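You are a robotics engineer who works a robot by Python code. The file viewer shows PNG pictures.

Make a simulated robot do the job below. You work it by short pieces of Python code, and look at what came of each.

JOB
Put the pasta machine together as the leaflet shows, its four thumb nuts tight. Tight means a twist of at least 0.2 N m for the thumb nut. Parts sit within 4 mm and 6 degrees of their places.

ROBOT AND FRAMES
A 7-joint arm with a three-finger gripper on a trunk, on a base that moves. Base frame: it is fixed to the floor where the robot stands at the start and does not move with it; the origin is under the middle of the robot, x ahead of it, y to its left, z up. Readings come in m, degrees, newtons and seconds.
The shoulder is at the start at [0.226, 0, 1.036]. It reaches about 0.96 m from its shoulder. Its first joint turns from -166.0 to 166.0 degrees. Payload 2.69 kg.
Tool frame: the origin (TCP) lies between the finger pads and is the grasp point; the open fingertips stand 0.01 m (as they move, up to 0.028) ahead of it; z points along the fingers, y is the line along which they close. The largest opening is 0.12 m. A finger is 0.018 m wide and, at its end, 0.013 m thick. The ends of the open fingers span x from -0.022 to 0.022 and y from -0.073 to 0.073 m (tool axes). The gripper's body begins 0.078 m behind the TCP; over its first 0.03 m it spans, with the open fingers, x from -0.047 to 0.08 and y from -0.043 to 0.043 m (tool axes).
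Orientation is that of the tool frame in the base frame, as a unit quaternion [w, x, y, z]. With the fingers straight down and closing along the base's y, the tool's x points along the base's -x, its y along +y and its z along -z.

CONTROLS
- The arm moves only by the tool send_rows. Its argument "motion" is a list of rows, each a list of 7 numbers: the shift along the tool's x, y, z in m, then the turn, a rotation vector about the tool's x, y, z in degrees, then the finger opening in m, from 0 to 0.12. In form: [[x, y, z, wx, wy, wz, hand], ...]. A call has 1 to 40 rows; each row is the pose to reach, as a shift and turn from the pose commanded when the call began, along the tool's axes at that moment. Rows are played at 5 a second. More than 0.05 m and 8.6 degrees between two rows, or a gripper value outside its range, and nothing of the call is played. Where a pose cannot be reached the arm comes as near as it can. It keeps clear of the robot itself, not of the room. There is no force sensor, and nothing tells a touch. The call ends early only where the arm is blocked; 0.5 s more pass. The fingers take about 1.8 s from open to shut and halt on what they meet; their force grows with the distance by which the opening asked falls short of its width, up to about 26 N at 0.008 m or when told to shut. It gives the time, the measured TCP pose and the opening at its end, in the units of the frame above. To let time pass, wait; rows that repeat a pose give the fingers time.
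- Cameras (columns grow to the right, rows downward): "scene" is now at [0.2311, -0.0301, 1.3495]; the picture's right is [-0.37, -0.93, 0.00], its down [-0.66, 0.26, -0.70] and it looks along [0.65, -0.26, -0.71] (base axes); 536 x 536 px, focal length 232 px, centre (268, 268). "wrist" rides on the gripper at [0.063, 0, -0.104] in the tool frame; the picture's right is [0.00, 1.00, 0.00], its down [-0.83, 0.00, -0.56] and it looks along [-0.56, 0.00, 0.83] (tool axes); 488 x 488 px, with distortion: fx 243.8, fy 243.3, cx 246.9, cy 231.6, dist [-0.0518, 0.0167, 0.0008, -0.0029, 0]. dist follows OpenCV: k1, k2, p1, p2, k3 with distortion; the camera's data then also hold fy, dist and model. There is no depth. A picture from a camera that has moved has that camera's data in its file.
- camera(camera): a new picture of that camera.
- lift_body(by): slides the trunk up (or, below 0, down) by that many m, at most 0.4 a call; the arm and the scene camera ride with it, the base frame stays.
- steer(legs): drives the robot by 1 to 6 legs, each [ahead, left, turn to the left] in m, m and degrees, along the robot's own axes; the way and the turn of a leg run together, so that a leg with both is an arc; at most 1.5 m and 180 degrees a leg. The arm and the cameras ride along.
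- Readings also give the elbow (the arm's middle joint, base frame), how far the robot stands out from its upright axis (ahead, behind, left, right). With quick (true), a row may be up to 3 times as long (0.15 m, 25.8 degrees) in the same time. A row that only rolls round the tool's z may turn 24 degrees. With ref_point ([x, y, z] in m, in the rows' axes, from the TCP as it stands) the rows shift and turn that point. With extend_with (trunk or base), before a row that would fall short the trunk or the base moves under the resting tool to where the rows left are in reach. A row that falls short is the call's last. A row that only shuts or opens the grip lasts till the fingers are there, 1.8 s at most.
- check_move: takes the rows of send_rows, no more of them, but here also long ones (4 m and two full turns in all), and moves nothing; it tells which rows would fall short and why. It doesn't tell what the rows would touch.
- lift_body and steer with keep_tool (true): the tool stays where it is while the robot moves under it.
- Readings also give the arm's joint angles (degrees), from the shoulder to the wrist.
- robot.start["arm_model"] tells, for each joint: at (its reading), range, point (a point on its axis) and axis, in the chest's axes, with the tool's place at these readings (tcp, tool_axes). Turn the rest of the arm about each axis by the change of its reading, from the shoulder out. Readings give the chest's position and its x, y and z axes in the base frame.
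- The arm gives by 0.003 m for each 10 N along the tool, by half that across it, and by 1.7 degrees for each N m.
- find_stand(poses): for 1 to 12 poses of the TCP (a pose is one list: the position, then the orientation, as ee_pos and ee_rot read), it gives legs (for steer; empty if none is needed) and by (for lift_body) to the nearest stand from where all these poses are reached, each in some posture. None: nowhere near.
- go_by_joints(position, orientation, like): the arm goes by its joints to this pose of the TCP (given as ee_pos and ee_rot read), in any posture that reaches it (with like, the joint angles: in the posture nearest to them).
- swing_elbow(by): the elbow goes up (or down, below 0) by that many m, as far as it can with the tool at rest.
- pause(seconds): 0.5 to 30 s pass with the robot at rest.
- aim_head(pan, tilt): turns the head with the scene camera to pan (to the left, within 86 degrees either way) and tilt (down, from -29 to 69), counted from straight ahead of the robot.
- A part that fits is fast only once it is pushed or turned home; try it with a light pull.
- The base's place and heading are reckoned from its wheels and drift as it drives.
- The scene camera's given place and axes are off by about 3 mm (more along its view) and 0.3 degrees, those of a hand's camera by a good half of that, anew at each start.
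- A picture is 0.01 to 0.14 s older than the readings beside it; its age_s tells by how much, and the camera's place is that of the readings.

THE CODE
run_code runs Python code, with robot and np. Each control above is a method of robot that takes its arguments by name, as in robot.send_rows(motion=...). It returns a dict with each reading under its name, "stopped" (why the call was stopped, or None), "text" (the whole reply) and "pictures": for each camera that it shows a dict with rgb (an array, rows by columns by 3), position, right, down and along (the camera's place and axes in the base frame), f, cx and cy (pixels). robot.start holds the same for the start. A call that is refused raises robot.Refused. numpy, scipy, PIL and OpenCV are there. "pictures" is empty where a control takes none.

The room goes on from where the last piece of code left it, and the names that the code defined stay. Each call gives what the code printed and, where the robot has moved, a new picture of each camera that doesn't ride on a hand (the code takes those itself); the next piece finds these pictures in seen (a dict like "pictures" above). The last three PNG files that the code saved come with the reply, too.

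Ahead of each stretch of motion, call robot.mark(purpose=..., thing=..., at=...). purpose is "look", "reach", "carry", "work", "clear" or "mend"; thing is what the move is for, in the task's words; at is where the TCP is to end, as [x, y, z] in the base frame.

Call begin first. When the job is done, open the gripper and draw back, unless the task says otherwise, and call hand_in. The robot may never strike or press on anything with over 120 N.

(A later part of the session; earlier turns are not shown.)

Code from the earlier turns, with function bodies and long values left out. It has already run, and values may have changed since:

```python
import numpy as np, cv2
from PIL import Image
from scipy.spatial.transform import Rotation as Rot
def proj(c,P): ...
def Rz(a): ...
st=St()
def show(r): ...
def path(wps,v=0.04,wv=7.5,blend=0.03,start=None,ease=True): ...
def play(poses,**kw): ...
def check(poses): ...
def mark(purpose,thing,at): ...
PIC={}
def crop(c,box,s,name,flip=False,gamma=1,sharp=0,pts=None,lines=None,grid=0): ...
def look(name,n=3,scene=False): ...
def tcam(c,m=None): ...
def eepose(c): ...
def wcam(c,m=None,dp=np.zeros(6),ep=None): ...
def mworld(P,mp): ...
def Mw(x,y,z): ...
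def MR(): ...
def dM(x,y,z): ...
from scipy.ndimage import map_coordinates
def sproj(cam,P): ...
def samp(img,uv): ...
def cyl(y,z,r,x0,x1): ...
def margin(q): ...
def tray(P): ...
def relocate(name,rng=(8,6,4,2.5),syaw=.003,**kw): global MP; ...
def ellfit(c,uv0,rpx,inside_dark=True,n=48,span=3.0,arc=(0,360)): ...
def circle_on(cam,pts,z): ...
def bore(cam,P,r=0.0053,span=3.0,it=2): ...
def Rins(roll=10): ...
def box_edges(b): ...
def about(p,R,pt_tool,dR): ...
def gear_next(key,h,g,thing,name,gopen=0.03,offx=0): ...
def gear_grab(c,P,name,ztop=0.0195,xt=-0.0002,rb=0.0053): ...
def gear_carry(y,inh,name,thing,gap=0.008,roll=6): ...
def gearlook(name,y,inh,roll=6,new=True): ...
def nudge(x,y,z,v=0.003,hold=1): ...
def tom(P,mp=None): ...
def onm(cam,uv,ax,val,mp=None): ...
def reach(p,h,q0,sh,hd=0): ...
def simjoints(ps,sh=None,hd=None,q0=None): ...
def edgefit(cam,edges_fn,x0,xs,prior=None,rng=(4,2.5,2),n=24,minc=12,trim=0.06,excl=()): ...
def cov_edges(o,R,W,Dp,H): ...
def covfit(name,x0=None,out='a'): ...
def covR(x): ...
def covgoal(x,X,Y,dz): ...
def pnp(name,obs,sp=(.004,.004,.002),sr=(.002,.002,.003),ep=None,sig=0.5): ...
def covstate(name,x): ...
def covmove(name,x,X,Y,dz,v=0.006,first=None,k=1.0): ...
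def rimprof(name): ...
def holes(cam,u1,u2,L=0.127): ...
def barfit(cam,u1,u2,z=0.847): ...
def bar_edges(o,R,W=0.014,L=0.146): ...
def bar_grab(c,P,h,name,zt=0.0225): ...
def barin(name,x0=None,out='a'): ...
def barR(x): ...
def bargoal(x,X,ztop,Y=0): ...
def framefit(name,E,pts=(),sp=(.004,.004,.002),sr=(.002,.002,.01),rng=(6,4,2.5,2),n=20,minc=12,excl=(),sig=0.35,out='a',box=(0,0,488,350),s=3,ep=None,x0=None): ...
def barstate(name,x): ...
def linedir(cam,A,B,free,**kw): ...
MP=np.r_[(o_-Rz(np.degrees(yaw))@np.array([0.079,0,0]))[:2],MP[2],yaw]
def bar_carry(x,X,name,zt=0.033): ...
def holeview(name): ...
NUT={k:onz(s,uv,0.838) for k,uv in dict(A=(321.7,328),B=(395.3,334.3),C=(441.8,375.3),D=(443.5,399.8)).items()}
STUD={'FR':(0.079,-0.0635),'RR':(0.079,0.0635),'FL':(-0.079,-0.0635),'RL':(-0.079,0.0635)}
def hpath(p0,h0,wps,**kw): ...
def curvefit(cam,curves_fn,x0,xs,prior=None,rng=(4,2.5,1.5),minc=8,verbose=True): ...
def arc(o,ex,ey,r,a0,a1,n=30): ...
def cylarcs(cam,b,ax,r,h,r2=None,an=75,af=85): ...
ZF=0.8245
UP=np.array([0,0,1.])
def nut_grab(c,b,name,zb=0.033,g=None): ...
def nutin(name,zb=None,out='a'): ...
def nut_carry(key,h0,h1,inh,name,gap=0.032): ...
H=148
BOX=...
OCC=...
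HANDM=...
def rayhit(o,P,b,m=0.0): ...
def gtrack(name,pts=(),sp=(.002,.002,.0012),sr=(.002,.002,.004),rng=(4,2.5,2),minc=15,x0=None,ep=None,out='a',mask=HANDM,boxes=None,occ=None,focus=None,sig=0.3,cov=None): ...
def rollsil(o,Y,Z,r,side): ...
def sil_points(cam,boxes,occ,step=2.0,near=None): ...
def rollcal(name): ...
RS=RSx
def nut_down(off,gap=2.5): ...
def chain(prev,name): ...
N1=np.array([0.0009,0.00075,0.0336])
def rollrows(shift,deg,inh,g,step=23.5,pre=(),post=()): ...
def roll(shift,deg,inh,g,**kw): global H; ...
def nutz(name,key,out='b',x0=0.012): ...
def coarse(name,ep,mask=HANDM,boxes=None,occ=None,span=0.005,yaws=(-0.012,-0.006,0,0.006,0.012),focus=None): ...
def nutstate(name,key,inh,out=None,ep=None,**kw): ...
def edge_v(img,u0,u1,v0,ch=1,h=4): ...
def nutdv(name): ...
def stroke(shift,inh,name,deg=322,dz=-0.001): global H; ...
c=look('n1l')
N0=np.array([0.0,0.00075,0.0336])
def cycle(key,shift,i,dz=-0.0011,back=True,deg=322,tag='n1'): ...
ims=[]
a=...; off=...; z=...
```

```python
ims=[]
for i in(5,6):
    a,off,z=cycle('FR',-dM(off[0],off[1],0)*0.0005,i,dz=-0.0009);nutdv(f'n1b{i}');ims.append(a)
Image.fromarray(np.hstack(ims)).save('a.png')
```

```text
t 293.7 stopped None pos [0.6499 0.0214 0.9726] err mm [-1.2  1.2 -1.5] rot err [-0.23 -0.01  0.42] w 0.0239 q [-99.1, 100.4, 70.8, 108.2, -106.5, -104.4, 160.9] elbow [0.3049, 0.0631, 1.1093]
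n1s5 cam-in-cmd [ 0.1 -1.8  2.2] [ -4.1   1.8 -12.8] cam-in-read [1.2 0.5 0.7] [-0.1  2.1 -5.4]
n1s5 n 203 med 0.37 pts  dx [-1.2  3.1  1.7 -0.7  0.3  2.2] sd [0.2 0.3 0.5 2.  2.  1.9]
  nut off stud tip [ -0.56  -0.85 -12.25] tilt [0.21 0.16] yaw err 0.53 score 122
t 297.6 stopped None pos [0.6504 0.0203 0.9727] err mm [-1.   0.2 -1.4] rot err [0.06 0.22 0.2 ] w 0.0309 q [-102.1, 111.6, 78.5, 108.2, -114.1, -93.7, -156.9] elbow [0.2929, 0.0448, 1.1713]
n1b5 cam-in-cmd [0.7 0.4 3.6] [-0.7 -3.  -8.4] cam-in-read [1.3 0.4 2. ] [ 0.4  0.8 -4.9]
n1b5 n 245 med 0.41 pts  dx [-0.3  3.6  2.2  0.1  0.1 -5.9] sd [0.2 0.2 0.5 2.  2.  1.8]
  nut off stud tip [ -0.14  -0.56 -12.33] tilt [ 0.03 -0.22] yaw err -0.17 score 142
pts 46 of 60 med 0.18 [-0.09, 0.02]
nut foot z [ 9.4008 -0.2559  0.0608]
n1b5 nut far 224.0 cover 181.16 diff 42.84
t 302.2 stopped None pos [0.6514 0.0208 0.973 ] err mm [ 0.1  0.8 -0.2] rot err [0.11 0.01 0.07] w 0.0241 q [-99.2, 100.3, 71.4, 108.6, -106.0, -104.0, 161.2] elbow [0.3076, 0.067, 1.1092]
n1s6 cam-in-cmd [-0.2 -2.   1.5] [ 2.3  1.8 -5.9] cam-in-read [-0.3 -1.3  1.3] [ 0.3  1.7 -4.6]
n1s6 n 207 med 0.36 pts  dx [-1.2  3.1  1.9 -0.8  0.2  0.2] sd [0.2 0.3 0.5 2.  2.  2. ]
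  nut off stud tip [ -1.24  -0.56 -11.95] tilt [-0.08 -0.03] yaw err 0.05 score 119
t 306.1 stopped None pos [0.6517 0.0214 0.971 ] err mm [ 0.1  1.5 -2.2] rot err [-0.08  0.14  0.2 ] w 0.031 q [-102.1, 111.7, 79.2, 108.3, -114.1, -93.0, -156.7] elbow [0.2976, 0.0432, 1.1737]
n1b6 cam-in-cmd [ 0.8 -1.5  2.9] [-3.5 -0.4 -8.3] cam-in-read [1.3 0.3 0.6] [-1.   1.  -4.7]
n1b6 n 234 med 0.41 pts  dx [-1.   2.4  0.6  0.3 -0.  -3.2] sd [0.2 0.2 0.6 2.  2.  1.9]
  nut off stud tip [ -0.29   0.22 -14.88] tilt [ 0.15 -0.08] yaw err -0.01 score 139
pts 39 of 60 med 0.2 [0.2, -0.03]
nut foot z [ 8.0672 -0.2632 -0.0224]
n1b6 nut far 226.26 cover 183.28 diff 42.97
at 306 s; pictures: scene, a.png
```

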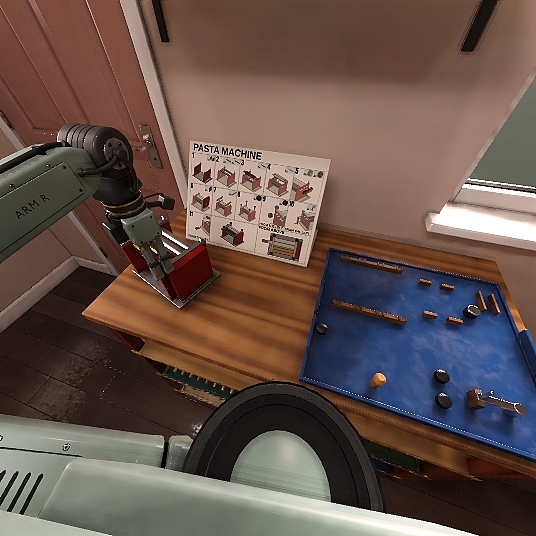

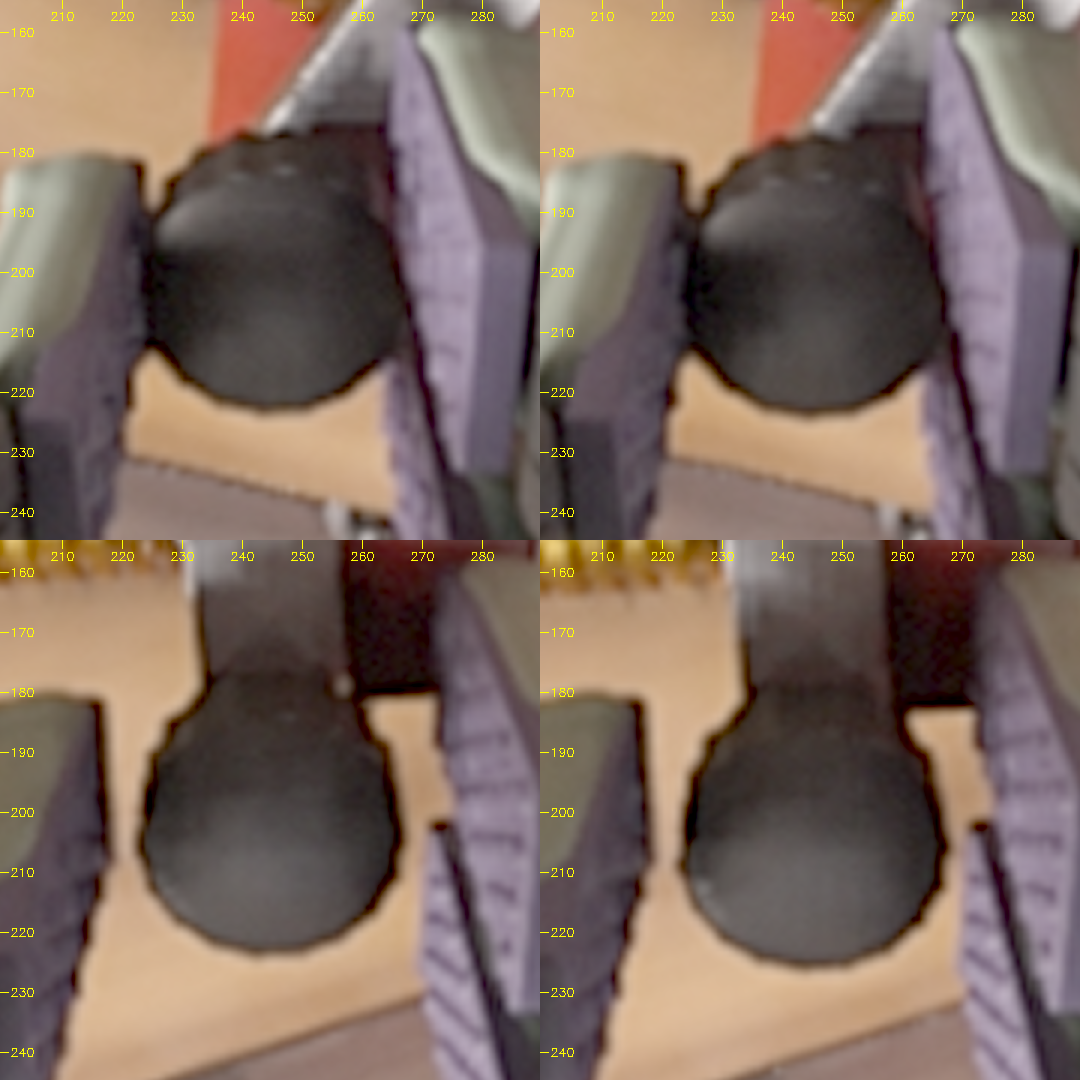

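```python
def knurl(name,zc=0.0235,plot=None,arcs=((40,150),(-150,-40))):
    tc=tcam(PIC[name]);img=tc['f32']
    # outline radius against angle, on the plane of the knurl's upper rim (far half) and lower rim (near half)
    out=[]
    for z,(a0,a1) in((0.018,(95,265)),(0.0296,(35,85)),(0.0296,(-85,-35))):
        A=np.radians(np.arange(a0,a1,1.0));rs=np.arange(0.009,0.0155,0.00005)
        P=np.stack([rs[None]*np.cos(A)[:,None],0.0007+rs[None]*np.sin(A)[:,None],np.full((len(A),len(rs)),z)],-1);uv=proj(tc,P.reshape(-1,3)).reshape(len(A),-1,2)
        I=samp(img,uv)[...,0];g=I[:,16:]-I[:,:-16];j=g.argmax(1);r=rs[j+8]*1000;d=np.degrees(A);r=r-np.polyval(np.polyfit(d,r,4 if a1-a0>100 else 2),d);out.append((d,r))
    return out
im=np.full((1100,1500,3),255,np.uint8);names=['n1j','n1l','n1b3','n1b4','n1b5','n1b6']
for i,k in enumerate(names):
    K=knurl(k)
    for d,r in K:
        cv2.polylines(im,[np.c_[(d+90)*4.1+20,90+i*170-np.clip(r,-.5,.5)*150].astype(np.int32)],False,(0,0,0),1,cv2.LINE_AA)
    cv2.putText(im,k,(300,30+i*170),0,0.6,(255,0,0),1)
    d,r=K[0];sp=[abs((r*np.exp(-1j*n*np.radians(d))).mean()) for n in range(10,31)];n=10+int(np.argmax(sp));print(k,n,round(max(sp),3),[round(float(np.degrees(np.angle((r*np.exp(-1j*m*np.radians(d))).mean())))) for m in(16,18,20)])
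for a in range(-90,271,30): cv2.line(im,(int((a+90)*4.1+20),0),(int((a+90)*4.1+20),1100),(200,200,255),1)
Image.fromarray(im).save('a.png')
Image.fromarray(np.vstack([np.hstack([crop(PIC[k],(215,170,275,230),8,None,gamma=0.45,sharp=1.0) for k in names[j:j+3]]) for j in(0,3)])).save('b.png')
```

```text
n1j 19 0.056 [-19, 178, 168]
n1l 17 0.049 [138, 134, -48]
n1b3 18 0.045 [-134, 63, 32]
n1b4 19 0.052 [-139, 50, 47]
n1b5 18 0.059 [-140, -126, -68]
n1b6 20 0.049 [98, -104, -83]
at 306 s; pictures: a.png, b.png
```

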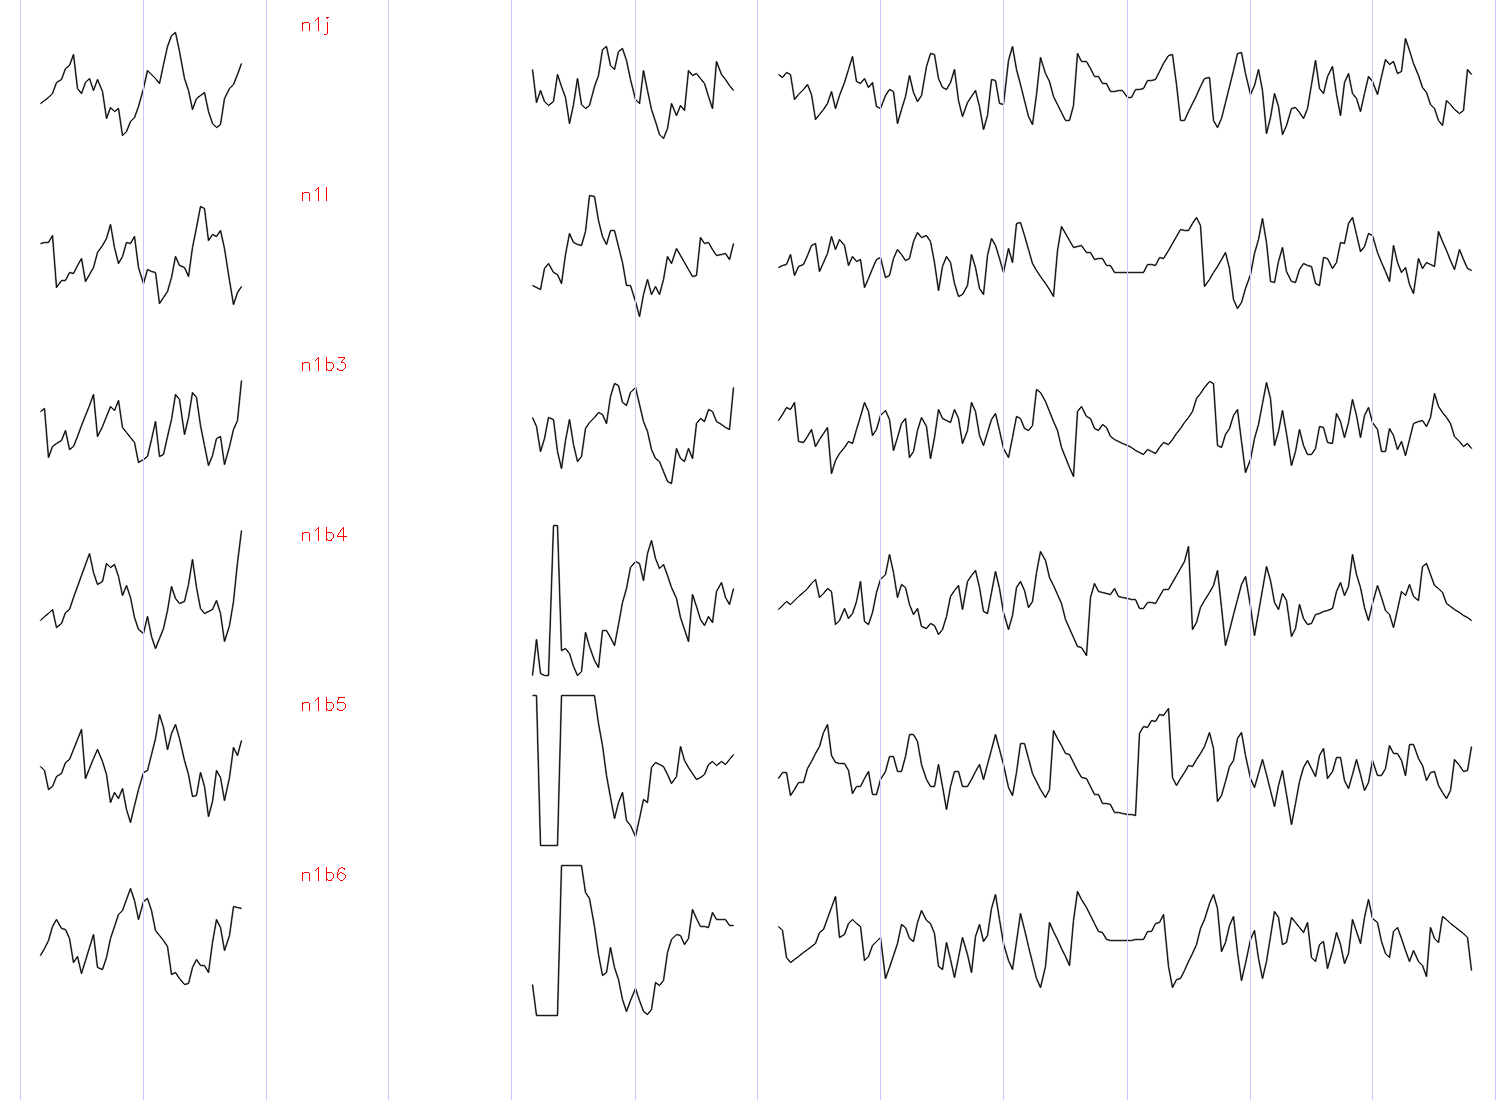

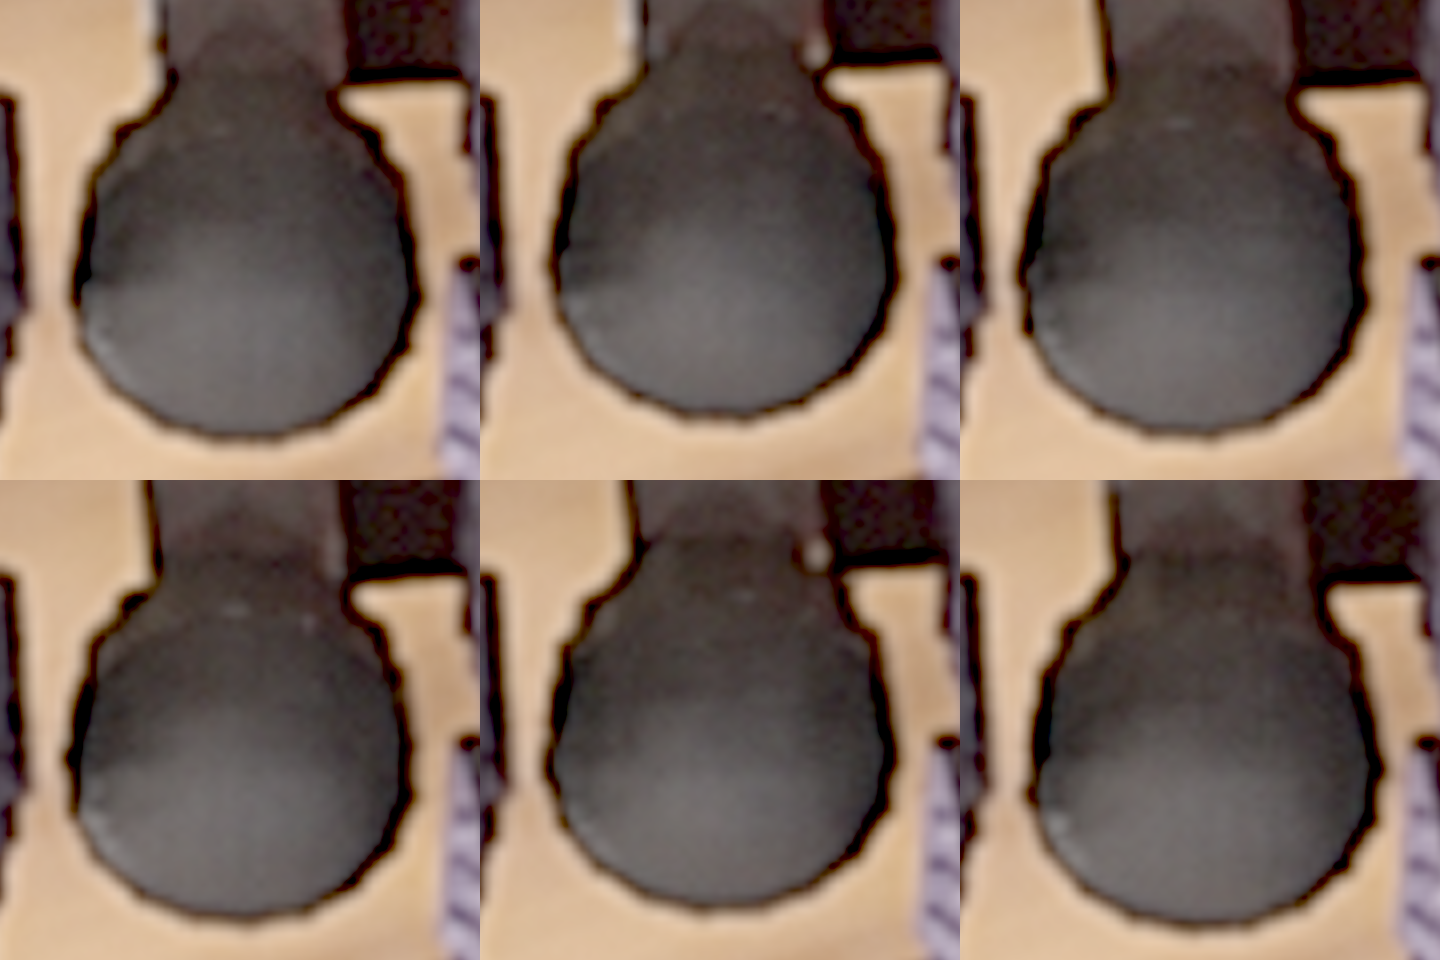

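```python
def knurl(name,segs=((0.018,100,260),(0.0296,-85,-42),(0.0296,48,85)),thr=35):
    tc=tcam(PIC[name]);img=tc['f32'];out=[]
    for z,a0,a1 in segs:
        A=np.radians(np.arange(a0,a1,1.0));rs=np.arange(0.007,0.018,0.00005)
        P=np.stack([rs[None]*np.cos(A)[:,None],0.0007+rs[None]*np.sin(A)[:,None],np.full((len(A),len(rs)),z)],-1);uv=proj(tc,P.reshape(-1,3)).reshape(len(A),-1,2)
        I=np.stack([map_coordinates(img[...,k],[uv[...,1],uv[...,0]],order=3) for k in range(3)],-1);Y=I.mean(2);g=Y[:,30:]-Y[:,:-30];j=g.argmax(1)+15;d=np.degrees(A)
        ok=g.max(1)>thr;jj=np.clip(np.round(np.polyval(np.polyfit(d[ok],j[ok],2 if a1-a0>100 else 1),d)).astype(int),36,len(rs)-37) if ok.sum()>15 else None
        if jj is None: continue
        r=[]
        for i,k in enumerate(jj):
            pr=Y[i,k-35:k+36];lo,hi=pr[:8].mean(),pr[-8:].mean();m=(lo+hi)/2;q=np.where((pr[:-1]<m)&(pr[1:]>=m))[0]
            r.append(rs[k-35]+(q[np.argmin(np.abs(q-35))]+(m-pr[q[np.argmin(np.abs(q-35))]])/(pr[q[np.argmin(np.abs(q-35))]+1]-pr[q[np.argmin(np.abs(q-35))]]))*0.00005 if len(q) and hi-lo>thr*0.7 else np.nan)
        r=np.array(r)*1000;ok=np.isfinite(r)
        if ok.sum()<20: continue
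        d,r=d[ok],r[ok];r=r-np.polyval(np.polyfit(d,r,5 if a1-a0>100 else 1),d);out.append((d,r))
    return out
def kplot(names):
    im=np.full((90*len(names)+20,1500,3),255,np.uint8)
    for a in range(-90,271,20): cv2.line(im,(int((a+90)*4.1+20),0),(int((a+90)*4.1+20),im.shape[0]),(200,200,255),1)
    for i,k in enumerate(names):
        K=knurl(k)
        for d,r in K: cv2.polylines(im,[np.c_[(d+90)*4.1+20,50+i*90-np.clip(r,-.35,.35)*130].astype(np.int32)],False,(0,0,0),1,cv2.LINE_AA)
        cv2.putText(im,k,(300,50+i*90),0,0.6,(255,0,0),1)
        print(k,[[(n,round(float(2*abs(z)),2),round(float(-np.degrees(np.angle(z))/n%(360/n)),1)) for n in(16,18,20) for z in[(r*np.exp(-1j*n*np.radians(d))).mean()]] for d,r in K[:2]])
    Image.fromarray(im).save('a.png')
kplot(['n1h','n1i','n1j','n1k','n1l','n1s3','n1b3','n1s4','n1b4','n1s5','n1b5','n1s6','n1b6'])
```

```text
n1h [[(16, 0.08, 11.0), (18, 0.12, 8.3), (20, 0.06, 17.5)], [(16, 0.16, 16.5), (18, 0.18, 9.1), (20, 0.19, 3.1)]]
n1i [[(16, 0.06, 8.1), (18, 0.17, 10.1), (20, 0.14, 1.2)], [(16, 0.34, 5.4), (18, 0.28, 11.6), (20, 0.19, 16.3)]]
n1j [[(16, 0.05, 0.1), (18, 0.09, 10.2), (20, 0.09, 9.1)], [(16, 0.22, 13.9), (18, 0.2, 5.8), (20, 0.16, 17.5)]]
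n1k [[(16, 0.08, 3.4), (18, 0.2, 11.1), (20, 0.04, 0.8)], [(16, 0.33, 13.5), (18, 0.33, 6.1), (20, 0.31, 0.1)]]
n1l [[(16, 0.1, 14.4), (18, 0.07, 12.8), (20, 0.03, 1.7)], [(16, 0.16, 1.4), (18, 0.17, 14.9), (20, 0.16, 7.6)]]
n1s3 [[(16, 0.08, 16.6), (18, 0.14, 12.0), (20, 0.15, 1.5)], [(16, 0.48, 5.8), (18, 0.39, 12.7), (20, 0.26, 0.3)]]
n1b3 [[(16, 0.01, 6.1), (18, 0.1, 17.4), (20, 0.06, 16.1)], [(16, 0.14, 19.5), (18, 0.15, 10.6), (20, 0.15, 3.5)]]
n1s4 [[(16, 0.04, 3.0), (18, 0.15, 12.9), (20, 0.13, 0.0)], [(16, 0.09, 21.3), (18, 0.11, 12.8), (20, 0.12, 6.0)]]
n1b4 [[(16, 0.05, 8.8), (18, 0.06, 18.6), (20, 0.11, 16.2)], [(16, 0.2, 20.5), (18, 0.18, 11.2), (20, 0.14, 3.8)]]
n1s5 [[(16, 0.09, 2.9), (18, 0.15, 8.3), (20, 0.16, 2.1)], [(16, 0.41, 5.3), (18, 0.32, 11.3), (20, 0.22, 15.7)]]
n1b5 [[(16, 0.02, 10.7), (18, 0.13, 7.9), (20, 0.01, 9.8)], [(16, 0.18, 13.9), (18, 0.19, 5.9), (20, 0.18, 17.4)]]
n1s6 [[(16, 0.12, 2.7), (18, 0.05, 7.0), (20, 0.15, 2.3)], [(16, 0.45, 15.6), (18, 0.42, 0.7), (20, 0.34, 6.7)]]
n1b6 [[(16, 0.05, 16.2), (18, 0.04, 6.0), (20, 0.11, 4.3)], [(16, 0.24, 5.9), (18, 0.22, 18.0), (20, 0.18, 9.8)]]
at 306 s; pictures: a.png
```

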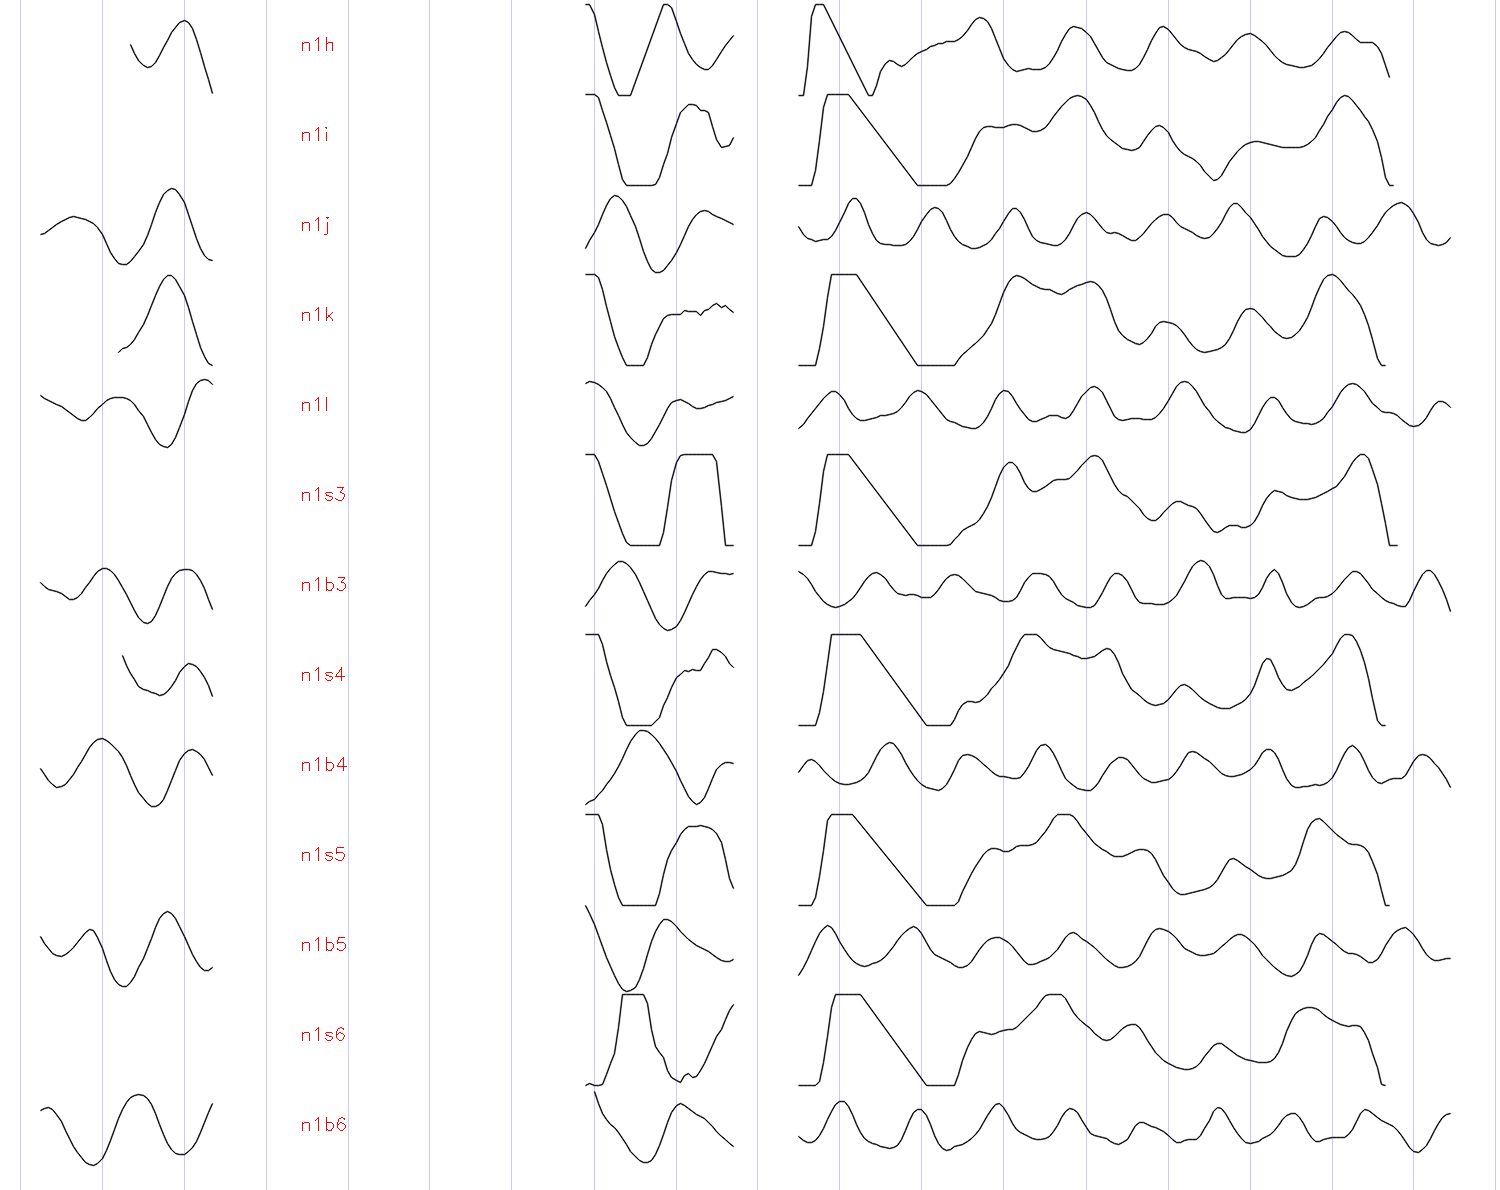

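```python
r=play([(st.p+dM(0.0002,-0.0002,0.0008),st.R,0.0)]*2);c=look('n1t0');nutstate('n1t0','FR',N0)
r=roll([0,0,0],10,N0,0.0,step=4);c=look('n1t1');nutstate('n1t1','FR',N0)
def knurl_phase(name,a0=145,a1=215):
    K=knurl(name,segs=((0.018,a0-5,a1+5),));d,r=K[0];r=r-np.polyval(np.polyfit(d,r,2),d);w=np.hanning(len(d));z=(w*r*np.exp(-1j*18*np.radians(d-180))).sum()/w.sum();return round(float(-np.degrees(np.angle(z))/18),1),round(float(2*abs(z)),2)
for k in['n1h','n1i','n1j','n1k','n1l','n1s3','n1b3','n1s4','n1b4','n1s5','n1b5','n1s6','n1b6','n1t0','n1t1']: print(k,knurl_phase(k))
Image.fromarray(np.hstack([crop(PIC[k],(215,170,275,230),10,None,gamma=0.45,sharp=1.0) for k in('n1t0','n1t1')])).save('b.png')
```

```text
t 307.5 stopped None pos [0.6516 0.0213 0.971 ] err mm [ 0.3  1.5 -3. ] rot err [-0.08  0.14  0.2 ] w 0.0243 q [-102.2, 111.7, 79.1, 108.3, -114.1, -93.0, -156.8] elbow [0.2976, 0.0432, 1.1737]
n1t0 cam-in-cmd [ 1.  -1.6  3.8] [-3.9 -0.4 -9.1] cam-in-read [1.3 0.3 0.7] [-1.5  1.  -5.6]
n1t0 n 226 med 0.35 pts  dx [-1.   2.5  0.5  0.3 -0.  -2.2] sd [0.2 0.2 0.6 2.  2.  1.8]
  nut off stud tip [ -0.23   0.08 -15.06] tilt [ 0.16 -0.08] yaw err 0.07 score 143
t 308.5 stopped None pos [0.6515 0.0214 0.9712] err mm [ 0.2  1.6 -2.8] rot err [-0.21  0.08  0.53] w 0.0241 q [-101.8, 110.1, 78.0, 108.3, -113.0, -94.6, -147.8] elbow [0.2948, 0.0458, 1.164]
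n1t1 cam-in-cmd [ 0.5 -2.2  2.9] [ -3.6  -0.2 -14.3] cam-in-read [1.6 0.  0.2] [ 0.2 -1.6 -5.1]
n1t1 n 291 med 0.3 pts  dx [-1.1  2.   1.3 -0.  -0.2 -1.2] sd [0.2 0.2 0.5 2.  2.  1.7]
  nut off stud tip [  0.18  -0.07 -13.75] tilt [ 0.2  -0.01] yaw err 0.43 score 200
n1h (8.7, 0.15)
n1i (8.7, 0.14)
n1j (-9.9, 0.09)
n1k (-8.9, 0.13)
n1l (-7.3, 0.12)
n1s3 (-7.1, 0.11)
n1b3 (-2.0, 0.13)
n1s4 (-4.6, 0.11)
n1b4 (-1.5, 0.11)
n1s5 (4.9, 0.11)
n1b5 (8.2, 0.12)
n1s6 (2.5, 0.12)
n1b6 (5.5, 0.08)
n1t0 (5.1, 0.09)
n1t1 (-5.0, 0.12)
at 309 s; pictures: scene, b.png
```

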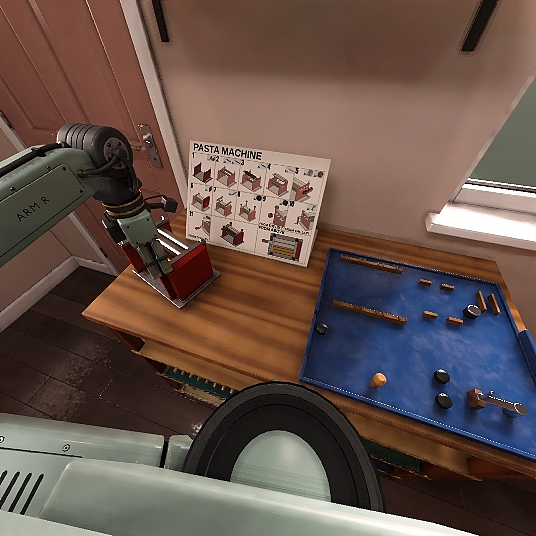

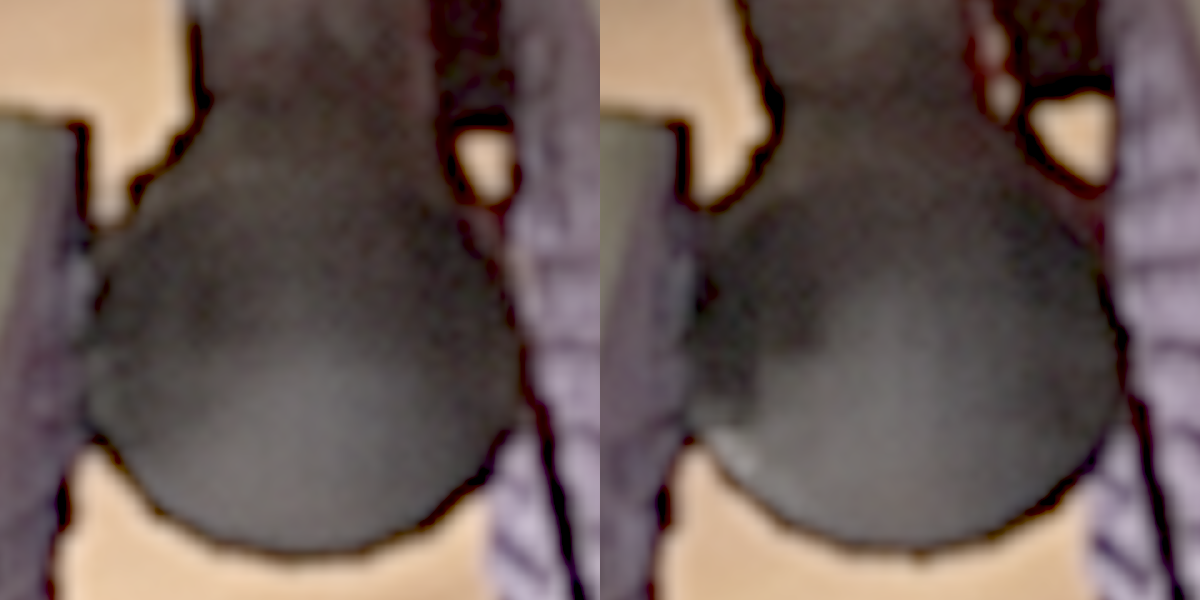

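```python
FOOT=0.004;NR=0.0124;NH=0.0117
def nutfit(cam,P0,out='a'):
    fn=lambda x:cylarcs(cam,np.array([x[0],x[1],ZF+FOOT]),UP,NR,NH)
    best=None
    for d in[(0,0),(.003,0),(-.003,0),(0,.003),(0,-.003)]:
        try:
            x,L=curvefit(cam,fn,[P0[0]+d[0],P0[1]+d[1]],[.001]*2,rng=(5,3,1.5),verbose=False)
            sc=sum(np.linalg.norm(samp(cam['f32'],proj(cam,l+(l-l.mean(0))*0.12))-samp(cam['f32'],proj(cam,l-(l-l.mean(0))*0.12)),axis=1).sum() for l in L)
            if best is None or sc>best[0]: best=(sc,x)
        except Exception as e: pass
    x,L=curvefit(cam,fn,best[1],[.001]*2,rng=(2,1.5));print('nut at',x)
    if out: crop(cam,(170,110,330,270),6,out,grid=10,gamma=0.6,sharp=0.5,lines=L)
    return np.r_[x,ZF]
def nut_next(key,h,name,g=0.034,extra=None):
    global H
    p0=st.p.copy();mark('clear','thumb nut',p0+[0,0,0.04]);r=play([(st.p,st.R,0.032)])
    tgt=np.r_[NUT[key][:2],0.887];mark('reach','thumb nut',np.r_[tgt[:2],0.858])
    dirn=(tgt-p0)*[1,1,0];dirn/=np.linalg.norm(dirn);via=p0+dirn*max(0.08,(p0-Mw(0.13,0,0))@-MR()[:,0]+0.03)+[0,0,0.04]
    ps=hpath(p0,H,[(p0+[0,0,0.036],H,0.032,0.018),(via,H+(h-H)*0.15,g,0.04),(tgt+[0,0,0.05]-dirn*0.02,h,g,0.045),(tgt,h,g,0.02)],blend=0.025,wv=8.2);print(len(ps))
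    r=check(ps)
    if 'every row is in reach' in r['text']:
        r=play(ps+ps[-1:]);H=h;return look(name)
c=nut_next('C',5,'n2a');NB=nutfit(wcam(c),NUT['C'])
```

```text
t 309.7 stopped None pos [0.652  0.0209 0.9722] err mm [ 0.7  1.1 -1.8] rot err [-0.17  0.19  0.06] w 0.0314 q [-101.7, 110.0, 77.9, 108.1, -113.0, -94.8, -147.1] elbow [0.2952, 0.0441, 1.1637]
22
every row is in reach
t 314.5 stopped None pos [ 0.5434 -0.6105  0.886 ] err mm [ 0.4  0.8 -1. ] rot err [-0.    0.11  0.04] w 0.0335 q [-7.7, 105.4, 83.5, 124.9, -106.4, -86.4, -122.1] elbow [0.6799, -0.2776, 1.1321]
n2a cam-in-cmd [-1.1 -0.2  2.3] [-0.1  1.8 -0.7] cam-in-read [-0.5 -0.9  1.4] [ 0.  -0.2  0. ]
pts 55 of 60 med 0.18 [-0.12, 0.18]
nut at [ 0.543  -0.6109]
at 314 s; pictures: scene, a.png
```

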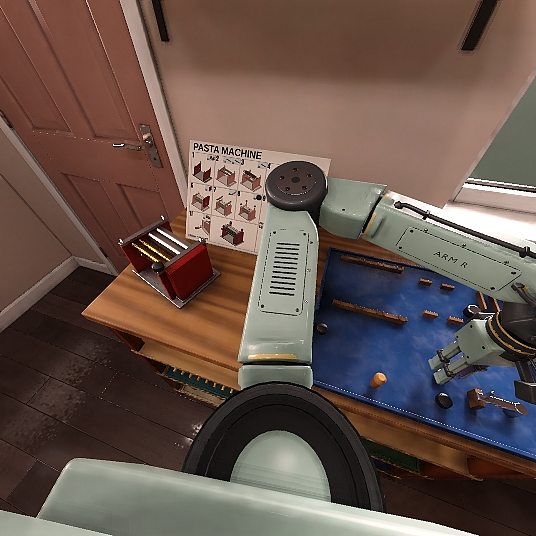

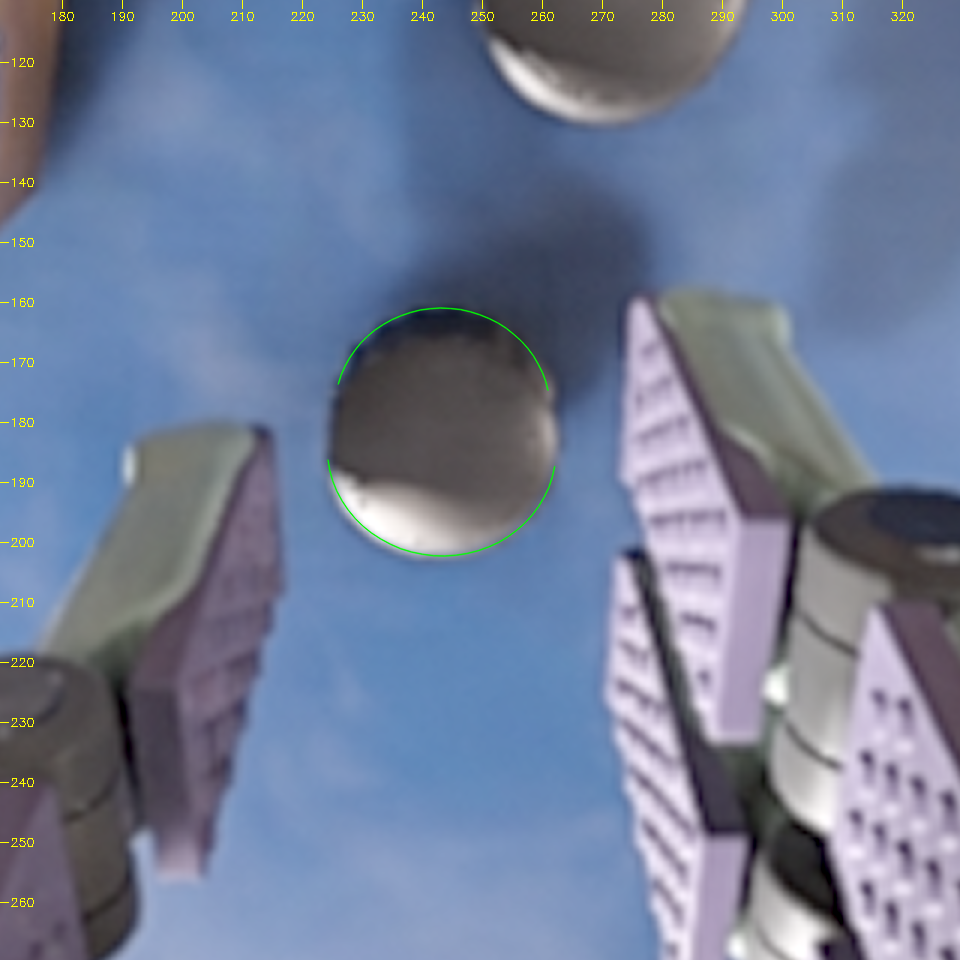

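```python
def nutin(name,zb=None,out='a',near=True):
    c=PIC[name];tc=tcam(c);ep=eepose(c);zb=(ep[0][2]-ZF) if zb is None else zb
    fn=lambda x:cylarcs(tc,np.array([x[0],x[1],zb-FOOT]),-UP,NR,NH,an=50,af=50)[0 if near else 1:]
    x,L=curvefit(tc,fn,[0,0.0008],[.001]*2,prior=[.003,.001]);print('nut foot in tool',x[:2]*1000,zb*1000)
    if out: crop(tc,(200,155,290,245),8,out,grid=10,gamma=0.6,sharp=0.5,lines=L)
    return np.array([x[0],x[1],zb])
nutin('n1c',0.0336,None);nutin('n1h',0.0336,None)
c=nut_grab(c,NB,'n2b');N2=nutin('n2b',near=False,out=None)
if abs(st.last['gripper_width']-0.024)<0.001:
    c=nut_carry('RL',H,165,N2,'n2c',gap=0.012);H=165
    N2=nutin('n2c',N2[2],'b');off=nutstate('n2c','RL',N2,out='a')
```

```text
pts 60 of 60 med 0.22 [0.2, -0.16]
nut foot in tool [1.0174 0.8233] 33.6
pts 48 of 60 med 0.21 [0.24, -0.05]
nut foot in tool [1.0474 0.7362] 33.6
move [ 0.7084 -1.3832 27.8748]
t 316.4 stopped None pos [ 0.542  -0.611   0.8576] err mm [-0.4  1.8 -1.5] rot err [-0.    0.11  0.04] w 0.024 q [-7.0, 103.5, 86.9, 125.8, -102.9, -84.6, -123.1] elbow [0.682, -0.2782, 1.1199]
n2b cam-in-cmd [0.2 0.4 1.7] [ 1.8  3.2 -3.1] cam-in-read [ 0.2 -1.4  0.3] [ 1.9  1.2 -2.4]
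pts 29 of 30 med 0.16 [0.04]
nut foot in tool [-0.4219  0.5528] 33.00094553072863
26
every row is in reach
t 322.1 stopped None pos [0.8379 0.0995 0.9961] err mm [-0.1 -0.2 -1.6] rot err [-0.01 -0.11  0.05] w 0.024 q [-66.3, 106.9, 85.2, 55.7, -101.7, -103.3, -156.1] elbow [0.4984, 0.015, 1.1423]
n2c cam-in-cmd [ 0.5 -0.3  2.7] [-1.4  0.8 -3.7] cam-in-read [ 0.7 -0.5  1.2] [-1.7 -1.2 -2.8]
pts 52 of 60 med 0.27 [0.29, -0.25]
nut foot in tool [-0.4845  0.7977] 33.00094553072863
n2c n 352 med 0.34 pts  dx [-0.2  1.3 -1.9 -1.1 -0.5 -1.8] sd [0.4 0.3 0.5 1.8 1.8 2.3]
  nut off stud tip [-0.21 -0.19  8.  ] tilt [0.05 0.12] yaw err -0.14 score 215
at 322 s; pictures: scene, b.png, a.png
```

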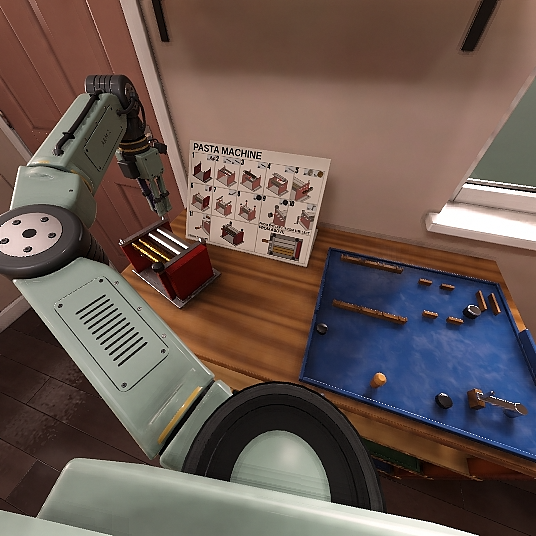

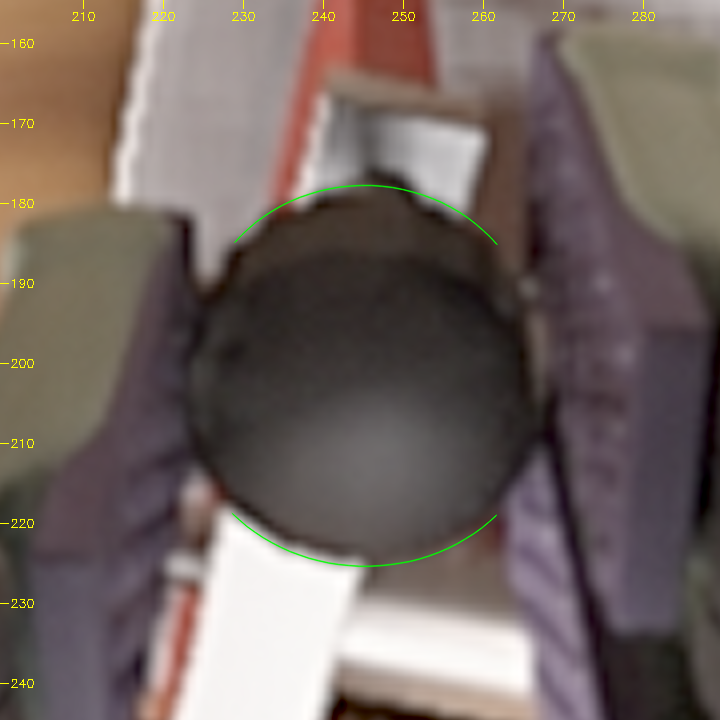

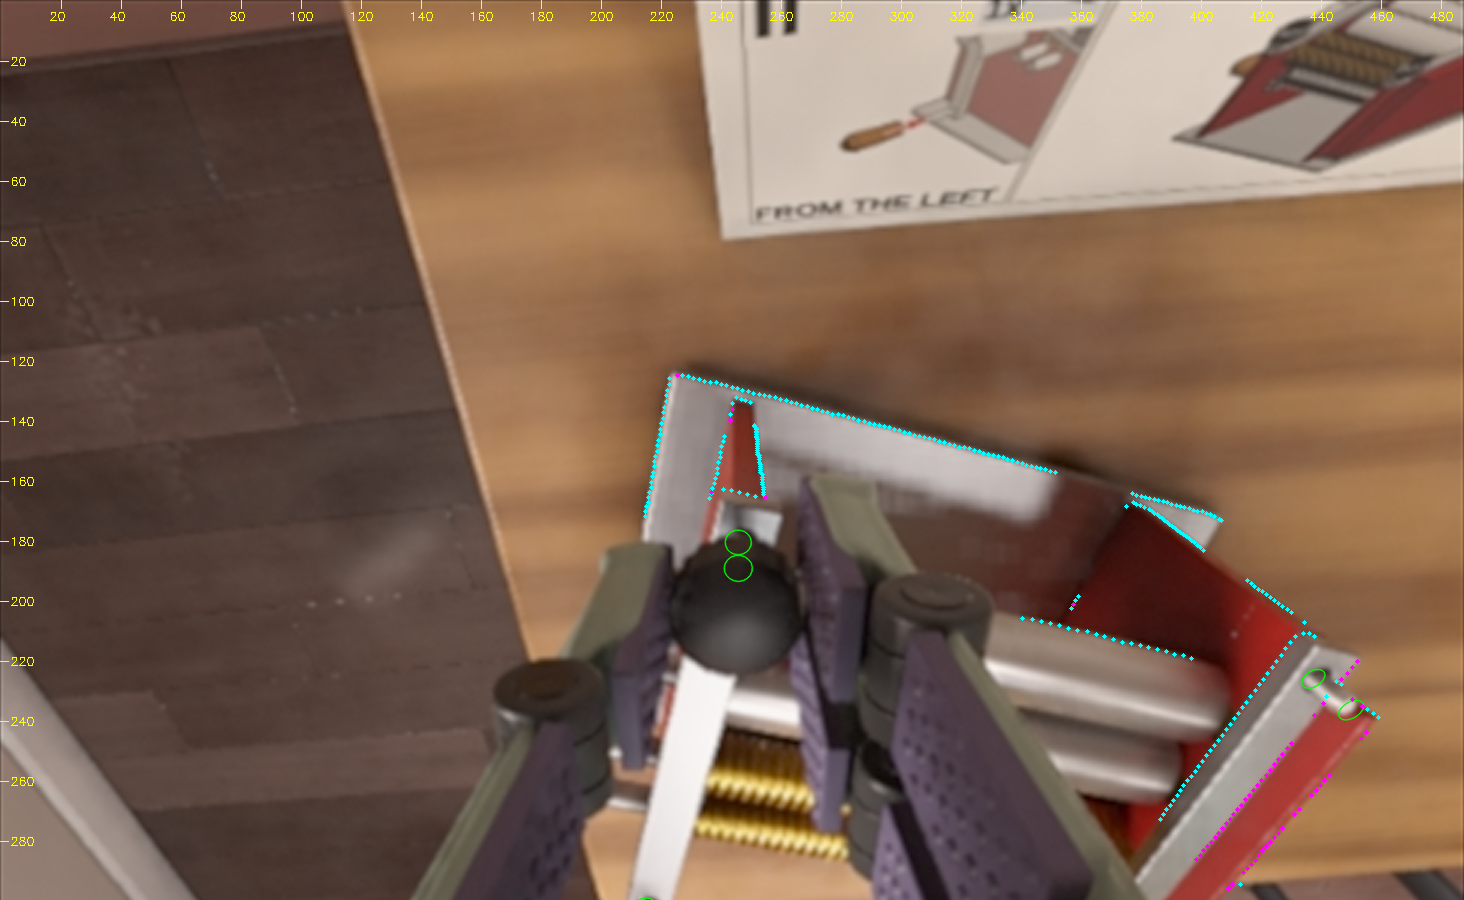

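```python
def localbar(name,key,out='b'):
    cam=PIC[name]['cam'];X,Y=STUD[key];sg=np.sign(Y)
    def fn(x):
        C=lambda a,b:Mw(X+x[0]+a*.001,x[1]+b*.001*sg,0.006)
        return [(C(-6,73),C(6,73)),(C(-7.1,72),C(-7.1,66)),(C(7.1,72),C(7.1,67)),(C(-7.1,15),C(-7.1,-40)),(C(7.1,5),C(7.1,-40))]
    x,L=edgefit(cam,fn,[0,0],[.001]*2,n=10,rng=(3.5,2.5,1.5));print('bar shift',x*1000)
    if out: crop(cam,(195,150,295,300),6,out,grid=10,gamma=0.8,lines=L)
    return x*1000
lb=localbar('n2c','RL')
```

```text
edges 50 of 50 med 0.18 per edge [(10, -0.02), (10, -0.16), (10, 0.17), (10, 0.1), (10, -0.12)]
bar shift [ 0.8018 -0.8537]
at 322 s; pictures: b.png
```

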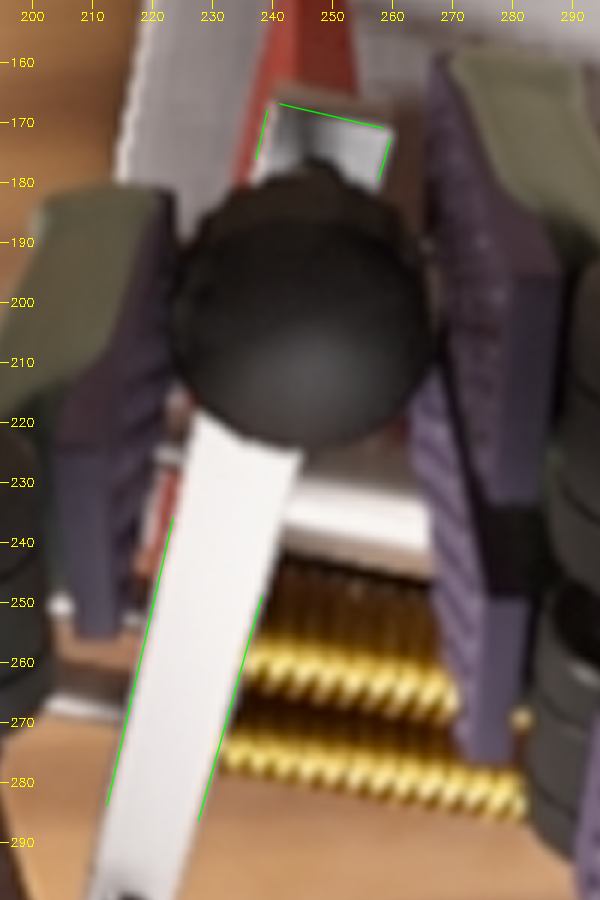

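```python
def nut_on(key,inh,off,tag,prev):
    d=np.array([-off[0],-off[1],-3.5-off[2]])*0.001
    ps=path([(st.p+dM(*(d*[1,1,0.3])),None,None,0.004),(st.p+dM(*d),None,None,0.003)],blend=0.001);r=play(ps+ps[-1:])
    c=look(tag+'d');o1=nutstate(tag+'d',key,inh);n=nutin(tag+'d',inh[2],None)
    if o1[2]>-1.5 or abs(n[0]-inh[0])>0.0005: print('CHECK');return o1
    nudge(0,0,-11.3-o1[2],v=0.003,hold=1);c=look(tag+'e');o2=nutstate(tag+'e',key,inh,out='a');nutin(tag+'e',inh[2],None);return o2
off=nut_on('RL',N2,off+[-0.5,0.3,0],'n2','n2c')
```

```text
t 323.4 stopped None pos [0.8386 0.0998 0.983 ] err mm [ 1.1  0.6 -3.2] rot err [-0.13 -0.1   0.05] w 0.024 q [-67.0, 105.9, 85.2, 57.4, -101.2, -102.4, -156.9] elbow [0.495, 0.0181, 1.1374]
n2d cam-in-cmd [ 1.5 -1.5  2. ] [-3.5  1.8 -5.9] cam-in-read [ 0.9 -0.3 -1.1] [-1.8 -0.5 -4.9]
n2d n 329 med 0.27 pts  dx [-0.8  0.7 -2.1 -0.8 -0.1 -6. ] sd [0.4 0.3 0.5 1.8 1.9 2.4]
  nut off stud tip [ 0.22  0.17 -4.11] tilt [0.15 0.16] yaw err -0.32 score 223
pts 53 of 60 med 0.28 [0.23, -0.26]
nut foot in tool [-0.4586  0.7908] 33.00094553072863
t 324.5 stopped None pos [0.8373 0.1004 0.9788] err mm [-0.2  1.2 -0.2] rot err [-0.13 -0.1   0.05] w 0.024 q [-67.2, 105.3, 85.3, 57.8, -101.0, -102.0, -157.1] elbow [0.4934, 0.0173, 1.1326]
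n2e cam-in-cmd [ 1.2 -1.2  0.5] [-4.4  2.1 -2.9] cam-in-read [1.9 0.2 0.4] [-2.7 -0.1 -2. ]
n2e n 322 med 0.32 pts  dx [-0.3  0.3 -2.7 -1.  -0.4 -3.5] sd [0.4 0.3 0.5 1.9 1.9 2.4]
  nut off stud tip [ 0.58 -0.   -9.68] tilt [0.18 0.2 ] yaw err -0.26 score 216
pts 59 of 60 med 0.31 [0.34, -0.18]
nut foot in tool [-0.1946  0.8061] 33.00094553072863
at 325 s; pictures: scene, a.png
```

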